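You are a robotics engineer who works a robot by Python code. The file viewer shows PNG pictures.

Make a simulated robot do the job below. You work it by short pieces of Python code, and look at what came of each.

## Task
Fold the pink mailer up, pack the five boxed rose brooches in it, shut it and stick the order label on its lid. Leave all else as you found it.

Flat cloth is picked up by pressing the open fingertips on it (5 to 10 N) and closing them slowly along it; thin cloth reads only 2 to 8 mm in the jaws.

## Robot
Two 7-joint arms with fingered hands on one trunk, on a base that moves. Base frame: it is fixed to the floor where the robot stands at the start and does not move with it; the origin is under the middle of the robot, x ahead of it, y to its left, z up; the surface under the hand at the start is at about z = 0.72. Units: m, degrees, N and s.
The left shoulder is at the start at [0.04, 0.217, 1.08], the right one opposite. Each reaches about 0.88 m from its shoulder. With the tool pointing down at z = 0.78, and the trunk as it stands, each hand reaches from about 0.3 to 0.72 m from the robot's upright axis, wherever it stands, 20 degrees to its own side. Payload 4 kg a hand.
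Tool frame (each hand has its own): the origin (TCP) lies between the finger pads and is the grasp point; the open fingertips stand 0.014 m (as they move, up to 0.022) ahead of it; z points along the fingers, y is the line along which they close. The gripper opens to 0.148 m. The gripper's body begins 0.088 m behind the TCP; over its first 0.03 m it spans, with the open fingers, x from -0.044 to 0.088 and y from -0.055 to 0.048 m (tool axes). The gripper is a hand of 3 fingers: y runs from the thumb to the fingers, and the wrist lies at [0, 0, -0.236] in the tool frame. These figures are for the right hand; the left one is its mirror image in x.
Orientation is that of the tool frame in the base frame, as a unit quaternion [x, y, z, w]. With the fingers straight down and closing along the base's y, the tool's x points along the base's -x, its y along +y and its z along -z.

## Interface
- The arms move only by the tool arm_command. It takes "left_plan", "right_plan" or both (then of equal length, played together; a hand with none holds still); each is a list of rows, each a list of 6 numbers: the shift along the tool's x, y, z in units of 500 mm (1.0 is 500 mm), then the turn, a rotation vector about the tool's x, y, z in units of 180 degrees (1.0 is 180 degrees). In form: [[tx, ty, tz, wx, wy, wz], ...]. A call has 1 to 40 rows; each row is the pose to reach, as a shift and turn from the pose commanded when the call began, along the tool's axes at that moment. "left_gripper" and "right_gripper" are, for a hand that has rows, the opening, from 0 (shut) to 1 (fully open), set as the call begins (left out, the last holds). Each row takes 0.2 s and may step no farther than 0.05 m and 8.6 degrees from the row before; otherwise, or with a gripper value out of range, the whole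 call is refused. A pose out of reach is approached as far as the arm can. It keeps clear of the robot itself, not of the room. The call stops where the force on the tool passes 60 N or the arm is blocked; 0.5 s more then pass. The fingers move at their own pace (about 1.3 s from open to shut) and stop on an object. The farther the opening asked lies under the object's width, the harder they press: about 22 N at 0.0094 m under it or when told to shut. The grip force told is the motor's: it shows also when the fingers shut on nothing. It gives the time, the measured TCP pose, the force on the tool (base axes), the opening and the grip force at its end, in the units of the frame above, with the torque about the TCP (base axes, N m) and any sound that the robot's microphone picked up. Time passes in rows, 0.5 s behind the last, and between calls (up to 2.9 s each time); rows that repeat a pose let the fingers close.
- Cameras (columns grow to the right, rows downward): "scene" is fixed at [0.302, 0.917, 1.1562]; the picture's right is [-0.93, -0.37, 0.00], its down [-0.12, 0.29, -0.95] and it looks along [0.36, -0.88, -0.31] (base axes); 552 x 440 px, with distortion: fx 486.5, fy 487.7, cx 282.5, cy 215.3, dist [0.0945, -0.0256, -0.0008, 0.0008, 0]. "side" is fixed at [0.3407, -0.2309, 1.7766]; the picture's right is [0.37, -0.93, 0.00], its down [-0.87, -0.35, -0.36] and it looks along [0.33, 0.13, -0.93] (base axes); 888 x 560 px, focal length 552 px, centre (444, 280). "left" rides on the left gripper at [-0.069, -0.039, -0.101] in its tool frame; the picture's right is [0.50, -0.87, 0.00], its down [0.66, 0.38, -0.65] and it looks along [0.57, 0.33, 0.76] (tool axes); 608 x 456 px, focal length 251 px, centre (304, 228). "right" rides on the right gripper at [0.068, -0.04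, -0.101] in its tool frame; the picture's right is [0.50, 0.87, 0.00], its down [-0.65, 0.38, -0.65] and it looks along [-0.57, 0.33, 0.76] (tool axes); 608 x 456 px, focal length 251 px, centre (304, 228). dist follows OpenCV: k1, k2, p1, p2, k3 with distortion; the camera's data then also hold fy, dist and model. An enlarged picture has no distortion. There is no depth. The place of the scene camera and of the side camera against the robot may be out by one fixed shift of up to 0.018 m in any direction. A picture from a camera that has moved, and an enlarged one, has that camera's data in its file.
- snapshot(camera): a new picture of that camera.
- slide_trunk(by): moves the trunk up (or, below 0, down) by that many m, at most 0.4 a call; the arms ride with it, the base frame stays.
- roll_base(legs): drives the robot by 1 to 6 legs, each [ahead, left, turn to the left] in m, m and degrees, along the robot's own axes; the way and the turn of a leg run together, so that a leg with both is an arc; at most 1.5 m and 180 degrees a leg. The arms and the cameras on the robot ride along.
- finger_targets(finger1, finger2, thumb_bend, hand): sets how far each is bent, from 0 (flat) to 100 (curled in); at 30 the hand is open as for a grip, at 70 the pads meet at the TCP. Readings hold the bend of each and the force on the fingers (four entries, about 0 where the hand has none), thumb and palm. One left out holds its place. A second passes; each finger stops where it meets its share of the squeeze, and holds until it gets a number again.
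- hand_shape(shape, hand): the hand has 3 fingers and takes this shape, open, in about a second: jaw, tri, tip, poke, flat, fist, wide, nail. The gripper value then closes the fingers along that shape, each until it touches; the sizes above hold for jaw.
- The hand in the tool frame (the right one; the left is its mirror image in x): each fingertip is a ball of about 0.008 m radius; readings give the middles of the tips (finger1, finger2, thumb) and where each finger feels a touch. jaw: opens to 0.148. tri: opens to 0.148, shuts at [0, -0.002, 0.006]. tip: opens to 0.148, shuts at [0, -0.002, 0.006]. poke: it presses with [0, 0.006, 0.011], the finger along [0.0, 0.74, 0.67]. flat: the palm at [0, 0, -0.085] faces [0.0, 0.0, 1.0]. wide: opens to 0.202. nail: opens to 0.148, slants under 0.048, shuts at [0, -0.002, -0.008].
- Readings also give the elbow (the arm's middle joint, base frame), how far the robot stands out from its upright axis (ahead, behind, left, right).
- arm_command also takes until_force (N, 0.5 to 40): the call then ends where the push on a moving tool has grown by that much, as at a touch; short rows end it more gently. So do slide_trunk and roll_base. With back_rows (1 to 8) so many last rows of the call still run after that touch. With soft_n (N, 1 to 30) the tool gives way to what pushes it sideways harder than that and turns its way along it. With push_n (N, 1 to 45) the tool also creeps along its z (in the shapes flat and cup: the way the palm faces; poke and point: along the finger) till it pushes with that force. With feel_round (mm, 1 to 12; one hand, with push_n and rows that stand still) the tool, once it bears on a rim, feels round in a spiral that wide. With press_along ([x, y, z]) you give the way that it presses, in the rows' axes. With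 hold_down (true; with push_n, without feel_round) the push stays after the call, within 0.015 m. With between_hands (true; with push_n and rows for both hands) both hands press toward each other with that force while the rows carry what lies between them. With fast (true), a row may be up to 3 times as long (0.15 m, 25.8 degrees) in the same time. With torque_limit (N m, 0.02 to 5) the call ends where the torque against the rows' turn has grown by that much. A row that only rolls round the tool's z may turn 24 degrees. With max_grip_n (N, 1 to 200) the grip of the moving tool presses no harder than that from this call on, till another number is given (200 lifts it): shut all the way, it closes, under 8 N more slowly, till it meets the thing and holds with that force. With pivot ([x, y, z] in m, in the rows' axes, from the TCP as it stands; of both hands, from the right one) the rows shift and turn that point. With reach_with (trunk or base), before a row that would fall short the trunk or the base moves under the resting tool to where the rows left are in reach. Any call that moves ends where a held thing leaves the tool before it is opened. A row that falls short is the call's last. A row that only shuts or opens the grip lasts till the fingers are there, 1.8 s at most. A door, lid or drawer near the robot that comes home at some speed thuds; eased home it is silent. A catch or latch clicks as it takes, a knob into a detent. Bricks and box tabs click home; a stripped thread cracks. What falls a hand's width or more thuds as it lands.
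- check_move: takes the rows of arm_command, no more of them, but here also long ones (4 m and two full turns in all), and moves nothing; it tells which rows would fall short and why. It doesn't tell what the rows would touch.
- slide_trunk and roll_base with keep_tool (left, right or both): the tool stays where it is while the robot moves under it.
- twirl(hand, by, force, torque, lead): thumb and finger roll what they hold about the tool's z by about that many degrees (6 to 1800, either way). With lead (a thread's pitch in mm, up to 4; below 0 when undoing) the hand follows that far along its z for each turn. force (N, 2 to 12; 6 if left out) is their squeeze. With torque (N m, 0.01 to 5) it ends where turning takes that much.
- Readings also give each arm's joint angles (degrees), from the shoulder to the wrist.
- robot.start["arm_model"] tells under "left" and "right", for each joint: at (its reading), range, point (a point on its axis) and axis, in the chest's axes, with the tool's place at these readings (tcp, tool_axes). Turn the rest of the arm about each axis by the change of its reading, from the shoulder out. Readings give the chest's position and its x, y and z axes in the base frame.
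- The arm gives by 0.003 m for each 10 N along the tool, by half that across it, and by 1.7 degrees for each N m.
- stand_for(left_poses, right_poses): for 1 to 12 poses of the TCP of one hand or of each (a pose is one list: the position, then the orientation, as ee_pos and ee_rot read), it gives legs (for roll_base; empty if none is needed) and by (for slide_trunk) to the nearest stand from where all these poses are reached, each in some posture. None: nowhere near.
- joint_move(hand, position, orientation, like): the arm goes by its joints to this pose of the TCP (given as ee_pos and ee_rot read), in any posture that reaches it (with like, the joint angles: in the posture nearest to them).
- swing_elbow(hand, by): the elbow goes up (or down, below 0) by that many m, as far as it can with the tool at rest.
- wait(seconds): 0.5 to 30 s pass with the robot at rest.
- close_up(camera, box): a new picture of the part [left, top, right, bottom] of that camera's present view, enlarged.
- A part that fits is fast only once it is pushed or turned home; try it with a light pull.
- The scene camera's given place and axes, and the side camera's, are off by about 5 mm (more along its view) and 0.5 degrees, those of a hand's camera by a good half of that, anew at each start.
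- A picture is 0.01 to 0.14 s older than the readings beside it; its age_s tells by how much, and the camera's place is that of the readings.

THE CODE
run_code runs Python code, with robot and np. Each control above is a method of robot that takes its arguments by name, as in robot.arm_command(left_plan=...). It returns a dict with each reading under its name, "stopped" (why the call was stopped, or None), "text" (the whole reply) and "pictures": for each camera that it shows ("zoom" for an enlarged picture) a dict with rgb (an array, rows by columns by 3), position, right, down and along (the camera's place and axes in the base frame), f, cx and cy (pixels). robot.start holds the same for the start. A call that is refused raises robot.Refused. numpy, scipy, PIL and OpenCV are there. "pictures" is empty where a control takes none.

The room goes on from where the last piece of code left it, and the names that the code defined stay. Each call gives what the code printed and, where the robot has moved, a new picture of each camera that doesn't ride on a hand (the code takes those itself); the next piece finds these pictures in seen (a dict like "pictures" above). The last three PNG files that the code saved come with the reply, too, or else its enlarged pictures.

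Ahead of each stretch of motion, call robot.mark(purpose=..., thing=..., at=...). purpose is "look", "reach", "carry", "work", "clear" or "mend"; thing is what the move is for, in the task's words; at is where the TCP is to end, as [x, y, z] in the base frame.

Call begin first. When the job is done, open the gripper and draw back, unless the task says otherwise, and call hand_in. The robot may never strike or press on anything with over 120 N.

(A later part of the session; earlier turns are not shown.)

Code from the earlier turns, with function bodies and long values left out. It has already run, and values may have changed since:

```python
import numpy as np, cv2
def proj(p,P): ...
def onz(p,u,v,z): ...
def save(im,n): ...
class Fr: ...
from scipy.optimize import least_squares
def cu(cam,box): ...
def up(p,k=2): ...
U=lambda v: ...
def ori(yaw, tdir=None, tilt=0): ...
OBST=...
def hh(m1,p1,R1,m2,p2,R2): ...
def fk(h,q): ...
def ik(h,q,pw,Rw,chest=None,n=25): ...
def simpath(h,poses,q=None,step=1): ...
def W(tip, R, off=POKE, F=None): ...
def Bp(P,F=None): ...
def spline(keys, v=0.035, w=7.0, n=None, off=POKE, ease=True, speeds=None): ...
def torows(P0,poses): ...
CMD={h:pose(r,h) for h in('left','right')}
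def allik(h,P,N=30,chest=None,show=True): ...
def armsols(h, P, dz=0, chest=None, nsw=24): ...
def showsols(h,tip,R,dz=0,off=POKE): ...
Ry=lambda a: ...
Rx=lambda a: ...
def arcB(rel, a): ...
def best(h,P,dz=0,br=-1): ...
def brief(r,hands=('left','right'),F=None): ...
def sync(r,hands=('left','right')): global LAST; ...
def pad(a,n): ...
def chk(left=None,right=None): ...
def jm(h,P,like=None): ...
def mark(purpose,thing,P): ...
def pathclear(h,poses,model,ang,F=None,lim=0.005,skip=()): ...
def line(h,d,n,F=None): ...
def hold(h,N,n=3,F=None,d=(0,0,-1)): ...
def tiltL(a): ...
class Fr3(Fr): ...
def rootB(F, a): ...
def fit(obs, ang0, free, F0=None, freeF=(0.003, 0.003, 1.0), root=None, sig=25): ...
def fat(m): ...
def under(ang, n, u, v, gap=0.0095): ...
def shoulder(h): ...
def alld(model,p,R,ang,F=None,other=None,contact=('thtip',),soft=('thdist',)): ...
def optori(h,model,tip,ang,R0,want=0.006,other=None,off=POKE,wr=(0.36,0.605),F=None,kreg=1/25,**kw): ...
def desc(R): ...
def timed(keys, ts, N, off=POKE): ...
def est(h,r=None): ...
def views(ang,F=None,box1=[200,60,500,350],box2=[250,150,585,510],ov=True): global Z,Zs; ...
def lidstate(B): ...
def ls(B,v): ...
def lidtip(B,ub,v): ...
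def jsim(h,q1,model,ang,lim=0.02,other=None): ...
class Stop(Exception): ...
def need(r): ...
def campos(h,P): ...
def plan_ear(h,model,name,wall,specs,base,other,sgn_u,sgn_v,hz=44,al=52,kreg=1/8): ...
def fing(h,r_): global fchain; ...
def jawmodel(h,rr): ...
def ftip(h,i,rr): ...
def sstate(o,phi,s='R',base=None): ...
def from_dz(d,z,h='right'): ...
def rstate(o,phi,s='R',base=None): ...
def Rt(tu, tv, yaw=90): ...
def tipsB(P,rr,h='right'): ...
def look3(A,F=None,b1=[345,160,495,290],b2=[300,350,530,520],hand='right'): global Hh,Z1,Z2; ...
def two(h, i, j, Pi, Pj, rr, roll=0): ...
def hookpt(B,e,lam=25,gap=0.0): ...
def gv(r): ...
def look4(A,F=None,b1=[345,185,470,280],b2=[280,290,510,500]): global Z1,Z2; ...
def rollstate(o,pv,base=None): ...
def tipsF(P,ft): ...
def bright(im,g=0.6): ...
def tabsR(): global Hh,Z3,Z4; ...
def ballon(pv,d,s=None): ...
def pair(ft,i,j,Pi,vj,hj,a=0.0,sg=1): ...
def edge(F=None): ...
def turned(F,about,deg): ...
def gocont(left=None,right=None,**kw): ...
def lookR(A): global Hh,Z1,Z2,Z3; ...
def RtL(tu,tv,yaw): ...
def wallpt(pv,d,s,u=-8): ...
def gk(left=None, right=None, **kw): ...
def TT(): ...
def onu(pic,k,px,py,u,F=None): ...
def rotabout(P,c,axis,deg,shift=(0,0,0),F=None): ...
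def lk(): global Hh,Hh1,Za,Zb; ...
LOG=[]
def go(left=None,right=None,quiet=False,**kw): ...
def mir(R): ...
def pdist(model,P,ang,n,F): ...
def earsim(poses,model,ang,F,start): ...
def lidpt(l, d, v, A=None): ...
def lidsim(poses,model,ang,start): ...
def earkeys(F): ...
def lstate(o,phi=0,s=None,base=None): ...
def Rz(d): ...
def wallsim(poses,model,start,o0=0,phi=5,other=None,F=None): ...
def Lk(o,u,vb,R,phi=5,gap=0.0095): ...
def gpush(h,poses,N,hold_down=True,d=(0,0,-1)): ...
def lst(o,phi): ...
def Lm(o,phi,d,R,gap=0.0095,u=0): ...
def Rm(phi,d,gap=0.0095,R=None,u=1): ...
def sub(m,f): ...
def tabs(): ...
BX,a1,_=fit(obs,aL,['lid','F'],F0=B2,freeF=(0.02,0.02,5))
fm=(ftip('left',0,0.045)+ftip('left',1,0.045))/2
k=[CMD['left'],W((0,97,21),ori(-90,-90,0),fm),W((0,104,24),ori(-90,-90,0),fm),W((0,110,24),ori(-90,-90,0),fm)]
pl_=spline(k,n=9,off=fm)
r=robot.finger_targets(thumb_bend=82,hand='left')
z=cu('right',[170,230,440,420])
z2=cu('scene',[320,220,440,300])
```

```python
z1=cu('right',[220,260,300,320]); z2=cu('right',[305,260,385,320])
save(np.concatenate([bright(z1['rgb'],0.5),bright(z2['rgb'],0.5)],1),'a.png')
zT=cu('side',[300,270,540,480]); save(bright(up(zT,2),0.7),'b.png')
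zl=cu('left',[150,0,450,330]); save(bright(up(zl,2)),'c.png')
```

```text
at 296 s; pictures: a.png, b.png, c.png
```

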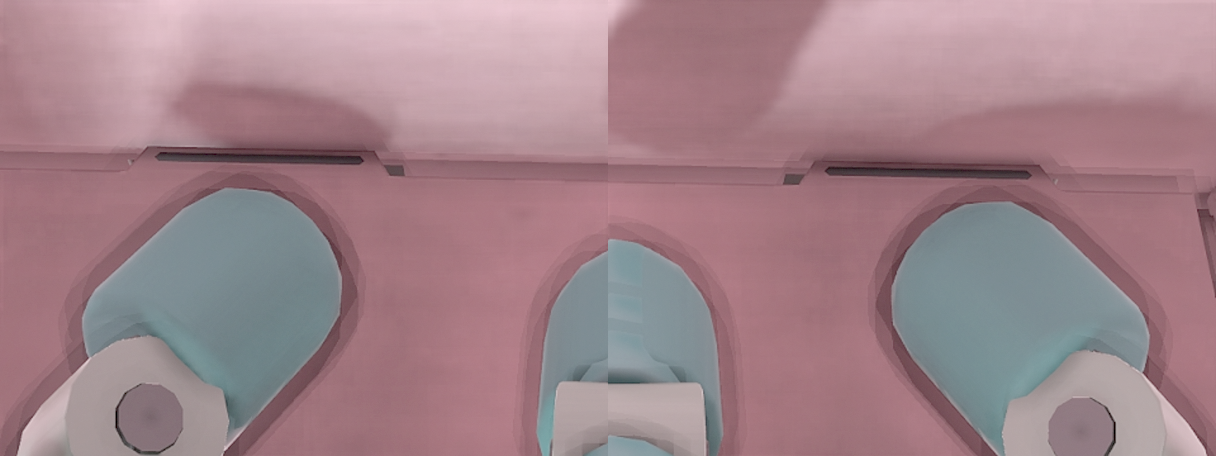

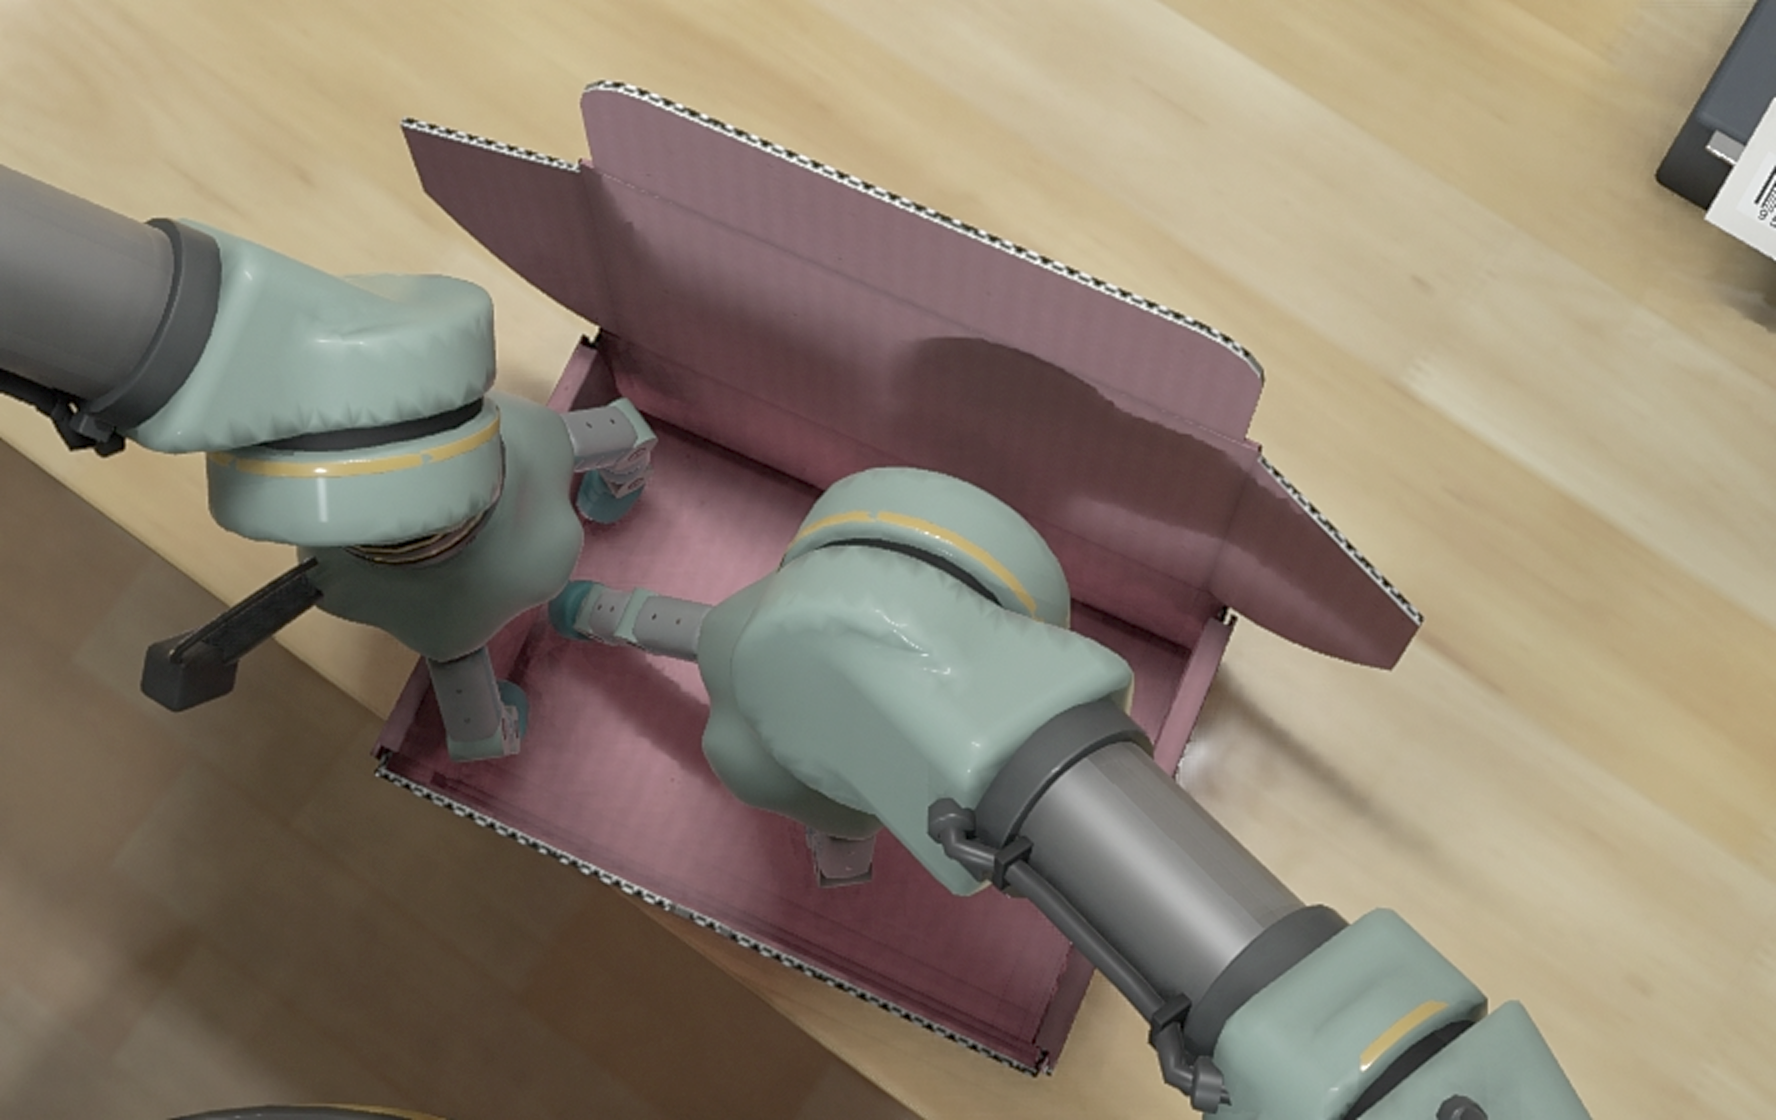

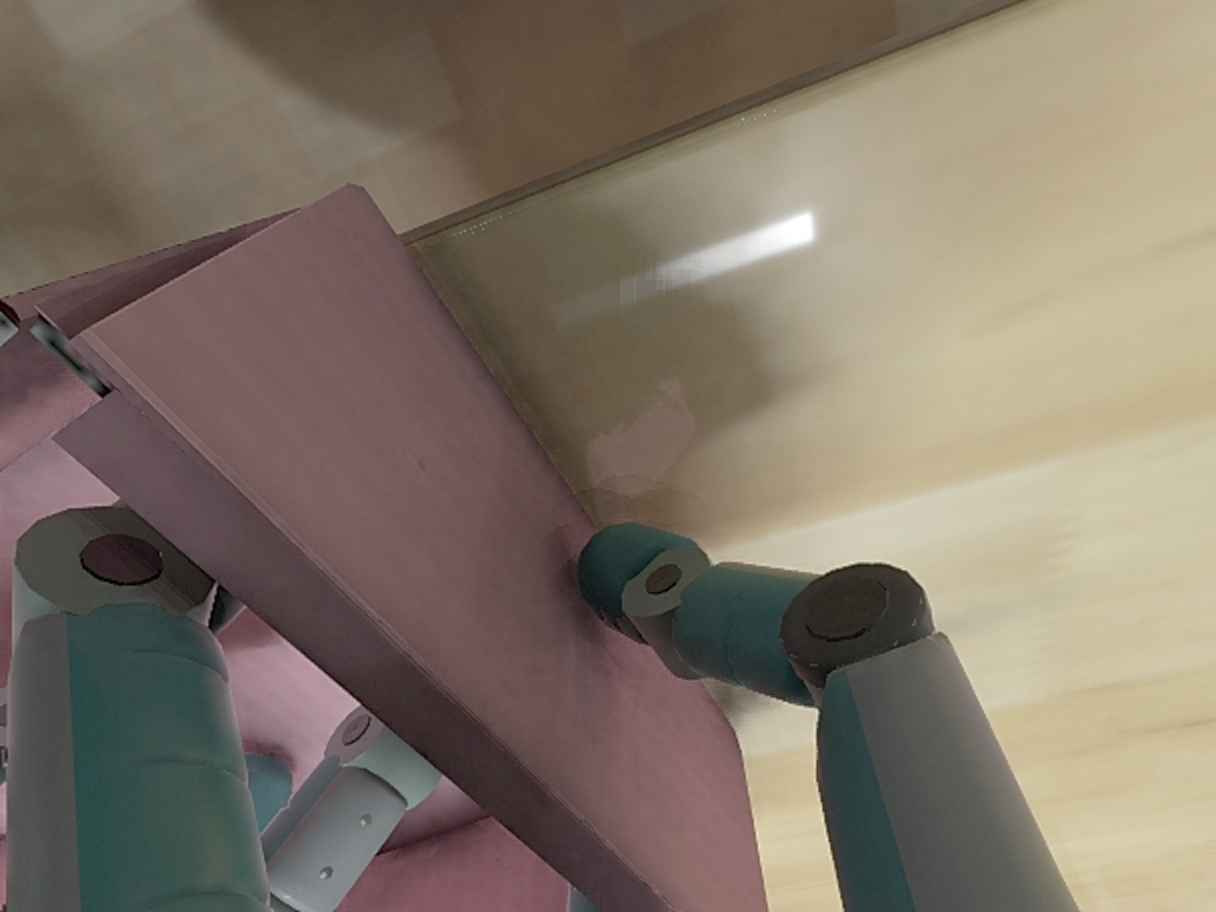

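```python
pl_=line('left',(0,8,0),5)
mark('work','left inner wall of the pink mailer',pl_[-1])
r=gk(pl_,None,until_force=20); TT()
z1=cu('right',[220,260,300,320]); z2=cu('right',[305,260,385,320])
save(np.concatenate([bright(z1['rgb'],0.5),bright(z2['rgb'],0.5)],1),'a.png')
z2=cu('scene',[320,220,440,300]); save(bright(up(z2,2),0.7),'b.png')
```

```text
t 298.1 stopped: None chest z 1.2258
  left thumb [ -0.2 136.8  26.7] tcp [  0.  139.8  28.3] F [-1.  -2.1  0.1] ff [4.6, 5.6, 0.1, 0.0, 8.8, 0.0] q [82, 4, -128, 81, -109, 60, 153] w 0.0297 err 1.8 0.2
  right thumb [19.5  6.7 13.5] tcp [ 1.3 15.5 21.2] F [-2.8 -0.2 14.4] ff [5.6, 0.0, 0.0, 0.1, 8.9, 0.0] q [65, 32, -99, 91, 91, -70, -68] w 0.0211 err 4.9 0.3
  > left joints allow a turn about the tool's z of: [320.0, -50.0]
  + left_touch [[-0.0385, 0.0168, 0.0064], [0.0397, 0.018, 0.0059], [0.0003, 0.0085, 0.0018]]
  + right_still pressing with 15
  + right_touch [[0.024, 0.003, 0.0136], None, [0.0044, -0.0225, 0.0152]]
left [[-38.8, 116.3, 22.5], [39.3, 115.9, 21.4], [-0.2, 136.8, 26.7]] [50.0, 50.0, 83.0]
right [[-16.1, 2.3, 13.8], [-1.2, 100.0, 32.1], [19.5, 6.7, 13.5]] [62.0, 27.0, 63.0]
at 298 s; pictures: scene, side, a.png, b.png
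```

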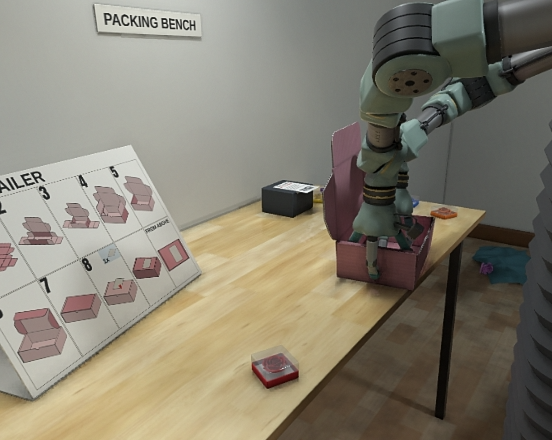

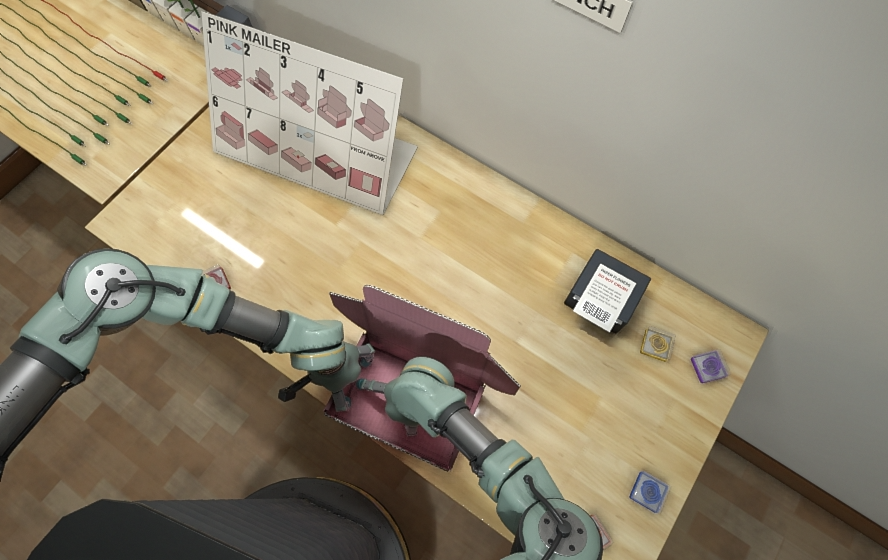

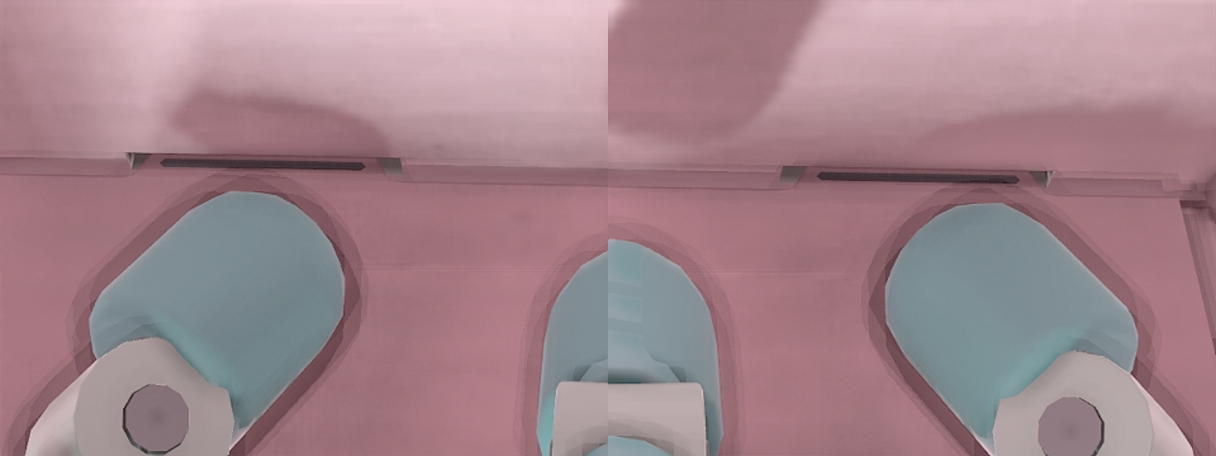

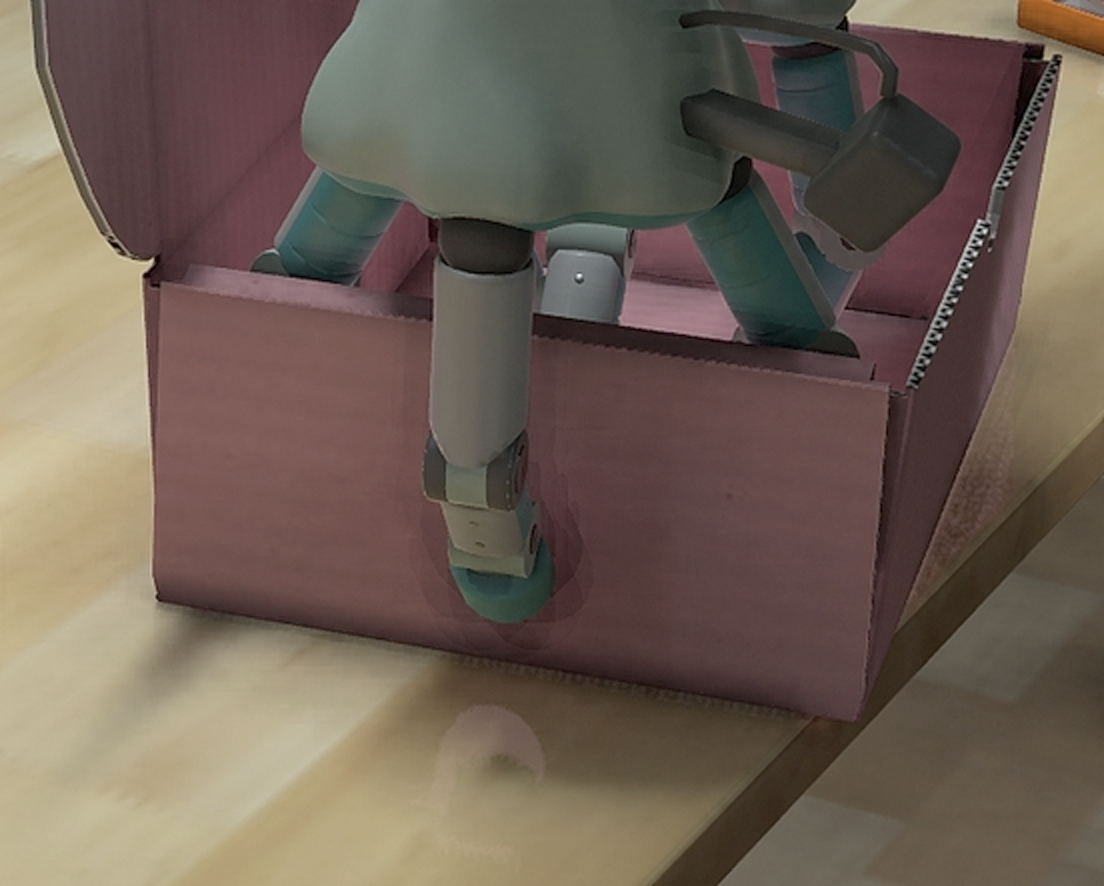

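```python
pl_=line('left',(0,2,-9),6)
mark('work','left inner wall of the pink mailer',pl_[-1])
r=gk(pl_,None,until_force=25); TT()
z1=cu('right',[220,260,300,320]); z2=cu('right',[305,260,385,320])
save(np.concatenate([bright(z1['rgb'],0.5),bright(z2['rgb'],0.5)],1),'a.png')
z2=cu('scene',[320,220,440,300]); save(bright(up(z2,2),0.7),'b.png')
```

```text
>> heard: click, click
t 299.4 stopped: None chest z 1.2269
  left thumb [1.00e-01 1.36e+02 2.41e+01] tcp [  0.3 140.3  25.1] F [-2.5 -0.6 10.4] ff [5.7, 7.5, 0.0, 0.0, 12.8, 0.1] q [80, 5, -124, 80, -112, 62, 152] w 0.0298 err 4.7 0.5
  right thumb [19.3  6.8 13.5] tcp [ 1.1 15.6 21.2] F [-1.4  0.6 13.9] ff [4.8, 0.0, 0.0, 0.1, 8.9, 0.1] q [64, 32, -99, 91, 91, -69, -68] w 0.0211 err 5.0 0.3
  > left joints allow a turn about the tool's z of: [320.0, -50.0]
  > heard: click, click
  + left_touch [[-0.0405, 0.0185, 0.0059], [0.0391, 0.0192, 0.0051], [-0.0003, 0.0098, 0.0015]]
  + right_still pressing with 15
  + right_touch [[0.0239, 0.0018, 0.0144], None, [0.0054, -0.0223, 0.0155]]
left [[-39.9, 115.7, 18.7], [39.1, 114.8, 20.7], [0.1, 136.0, 24.1]] [49.0, 49.0, 87.0]
right [[-16.3, 2.4, 13.8], [-1.4, 100.1, 32.1], [19.3, 6.8, 13.5]] [62.0, 27.0, 63.0]
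at 299 s; pictures: scene, side, a.png, b.png
```

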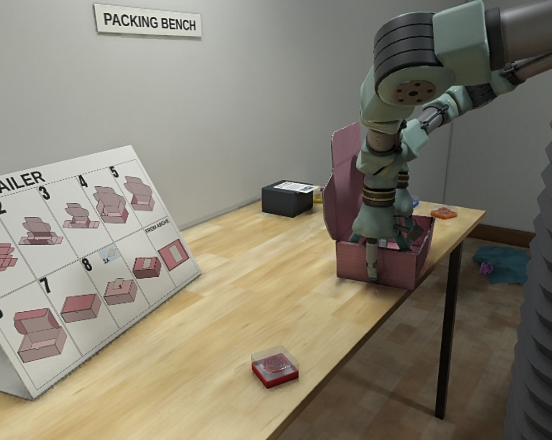

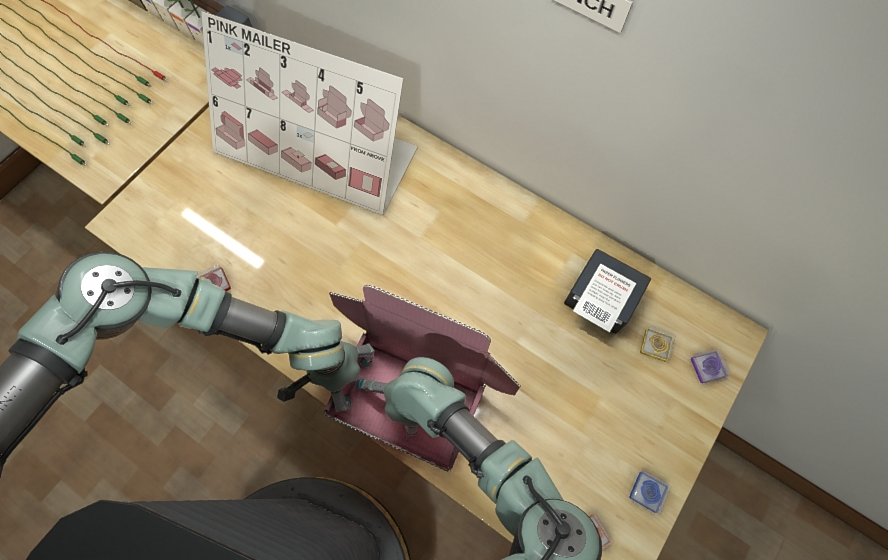

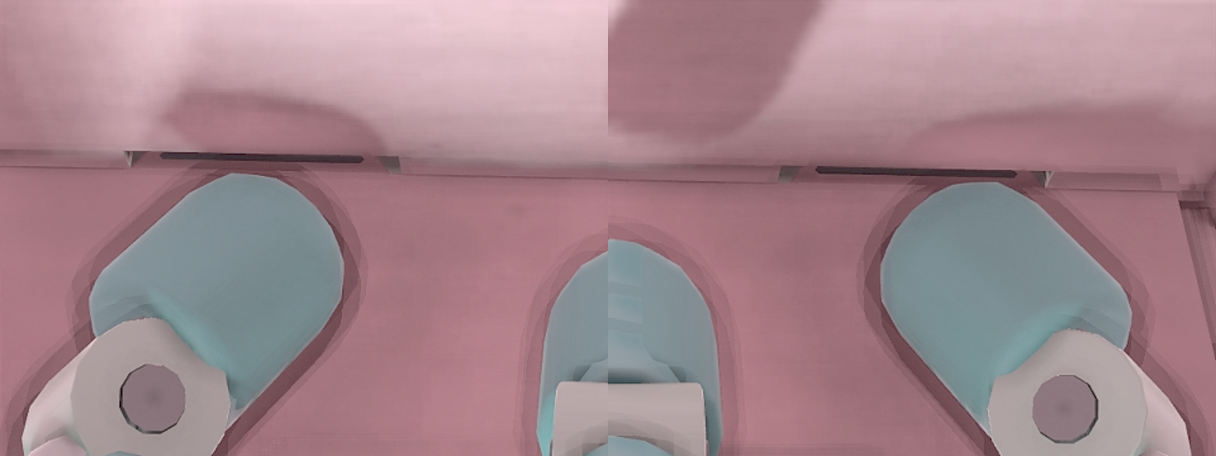

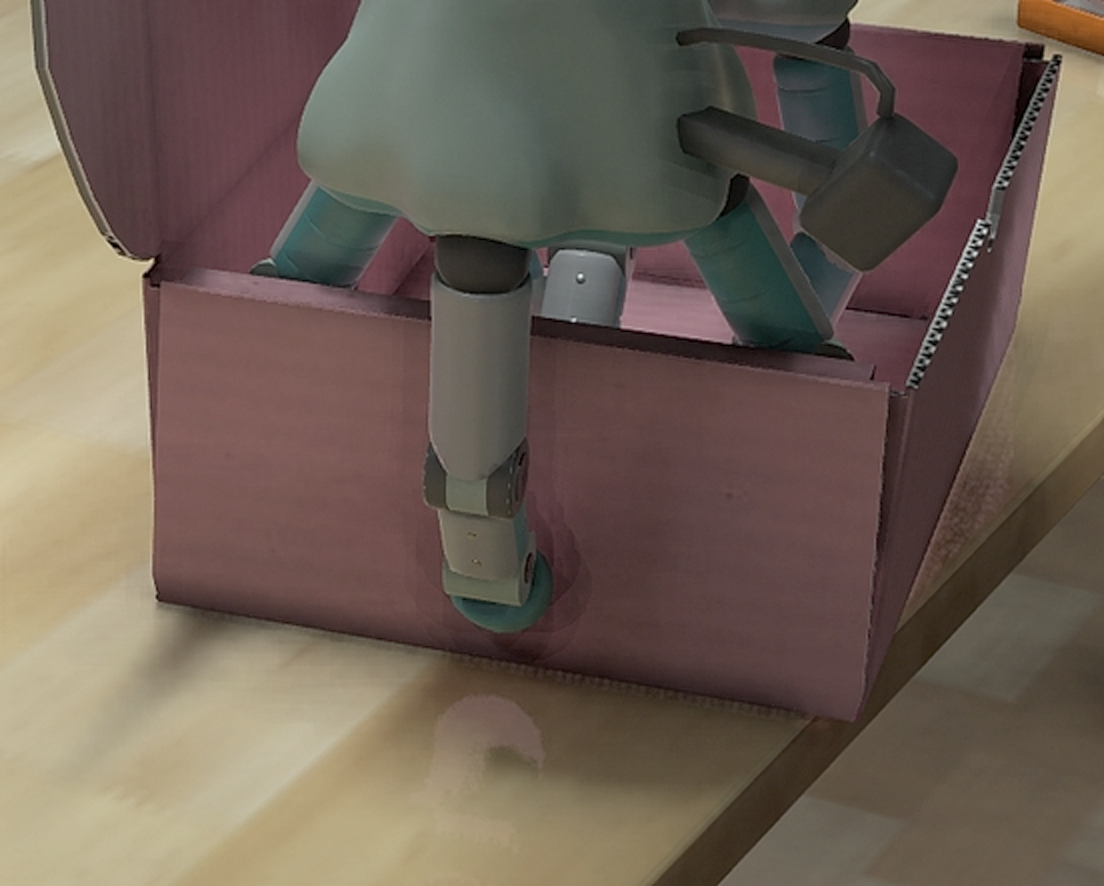

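```python
zb=cu('side',[205,80,400,215]); save(up(zb,2),'a.png')
zb2=cu('scene',[0,200,200,380]); save(up(zb2,2),'b.png')
zR=cu('scene',[235,335,315,399]); save(up(zR,2),'c.png')
print(shoulder('left'),shoulder('right')); print(OBST)
```

```text
[0.03750147 0.21759979 1.22759133] [ 0.03750273 -0.21550039  1.2280614 ]
{'table': ([-0.1145, -0.548, -0.03], [0.5, 0.75, 0]), 'wall': ([0.5, -2, -1], [0.6, 2, 2]), 'disp': ([0.29, -0.305, 0], [0.44, -0.175, 0.075]), 'board': ([0.19, 0.235, 0], [0.45, 0.7, 0.33])}
at 299 s; pictures: a.png, b.png, c.png
```

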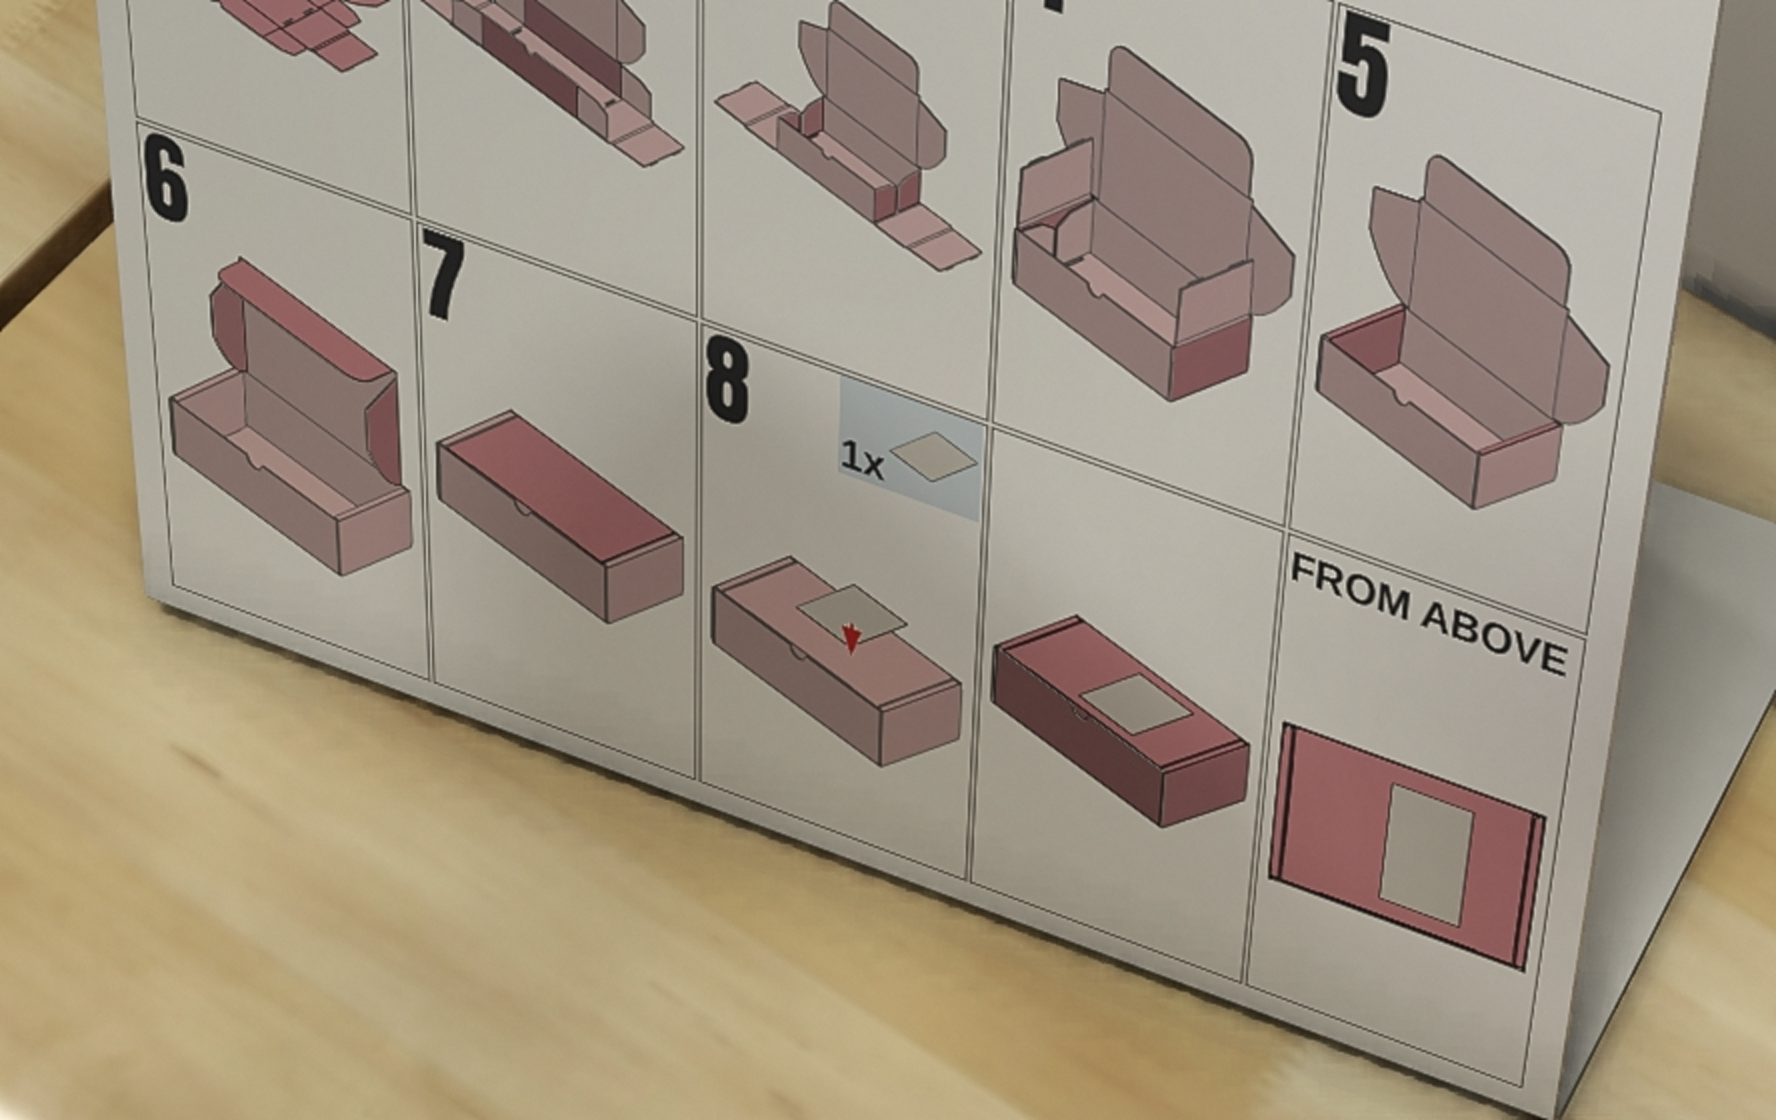

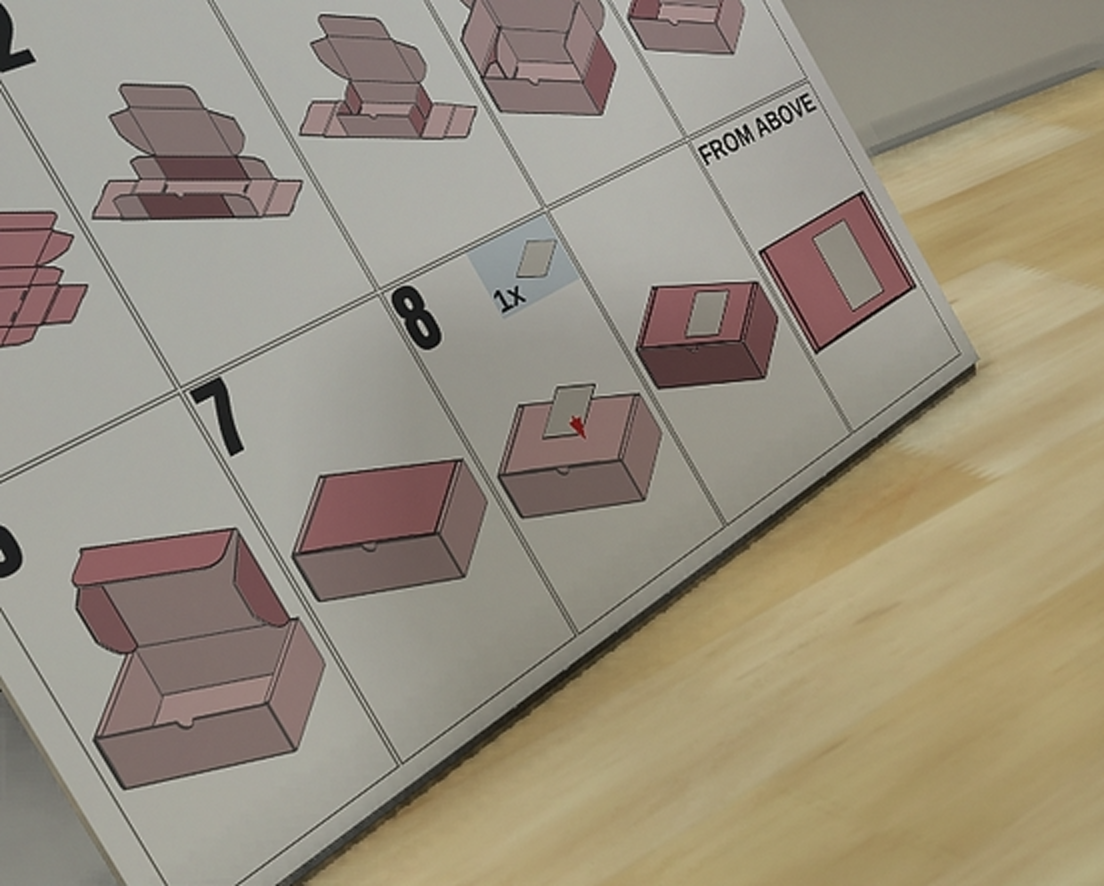

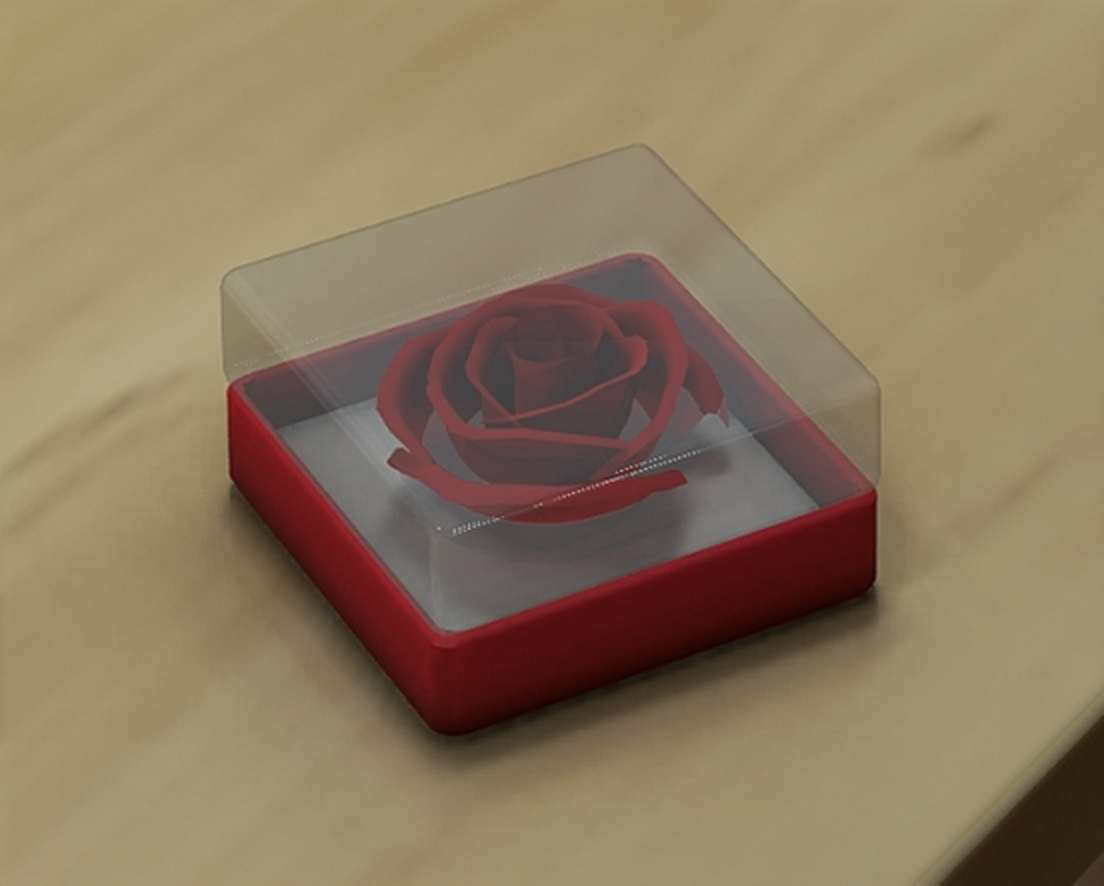

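```python
ZT=BX.o[2]
def fitbro(obs,size=None,x0=None):
    # obs: (pic,scale,sx,sy,top(0..1),px,py)
    def res(z):
        w,H=size or z[3:5]; F=Fr(z[0],z[1],z[2],ZT); r=[]
        for pic,k,sx,sy,t,px,py in obs:
            X=F.w(np.array([sx*w/2,sy*w/2,t*H])); d=(X-pic['position'])@pic['along']
            r+=list((proj(pic,X)-np.array([px,py])/k)*d/pic['f']/0.001)
        return np.array(r)
    c=np.mean([onz(o[0],o[5]/o[1],o[6]/o[1],ZT+0.025*o[4]) for o in obs],0); bst=None
    for a in range(0,360,45):
        s=least_squares(res,[c[0],c[1],a]+([] if size else [0.05,0.028]),x_scale=[.001,.001,1]+([] if size else [.001,.001]))
        if (bst is None or s.cost<bst.cost-1e-6) and (size or s.x[3]>0): bst=s
    print(bst.x.round(4),'res',np.abs(bst.fun).max().round(2)); return bst.x
xr=fitbro([(zR,2,1,1,1,218,275),(zR,2,1,-1,1,645,138),(zR,2,-1,-1,1,885,385),(zR,2,-1,1,1,437,535),(zR,2,1,1,0,228,483),(zR,2,-1,1,0,447,743),(zR,2,-1,-1,0,880,587)])
zYP=cu('side',[600,305,748,398]); save(up(zYP,2),'a.png')
zBl=cu('side',[560,465,708,558]); save(up(zBl,2),'b.png')
zO=cu('scene',[400,180,492,254]); save(up(zO,2),'c.png')
```

```text
[ 5.45600e-01  3.39200e-01 -3.94434e+01  5.08000e-02  2.49000e-02] res 0.57
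at 299 s; pictures: a.png, b.png, c.png
```

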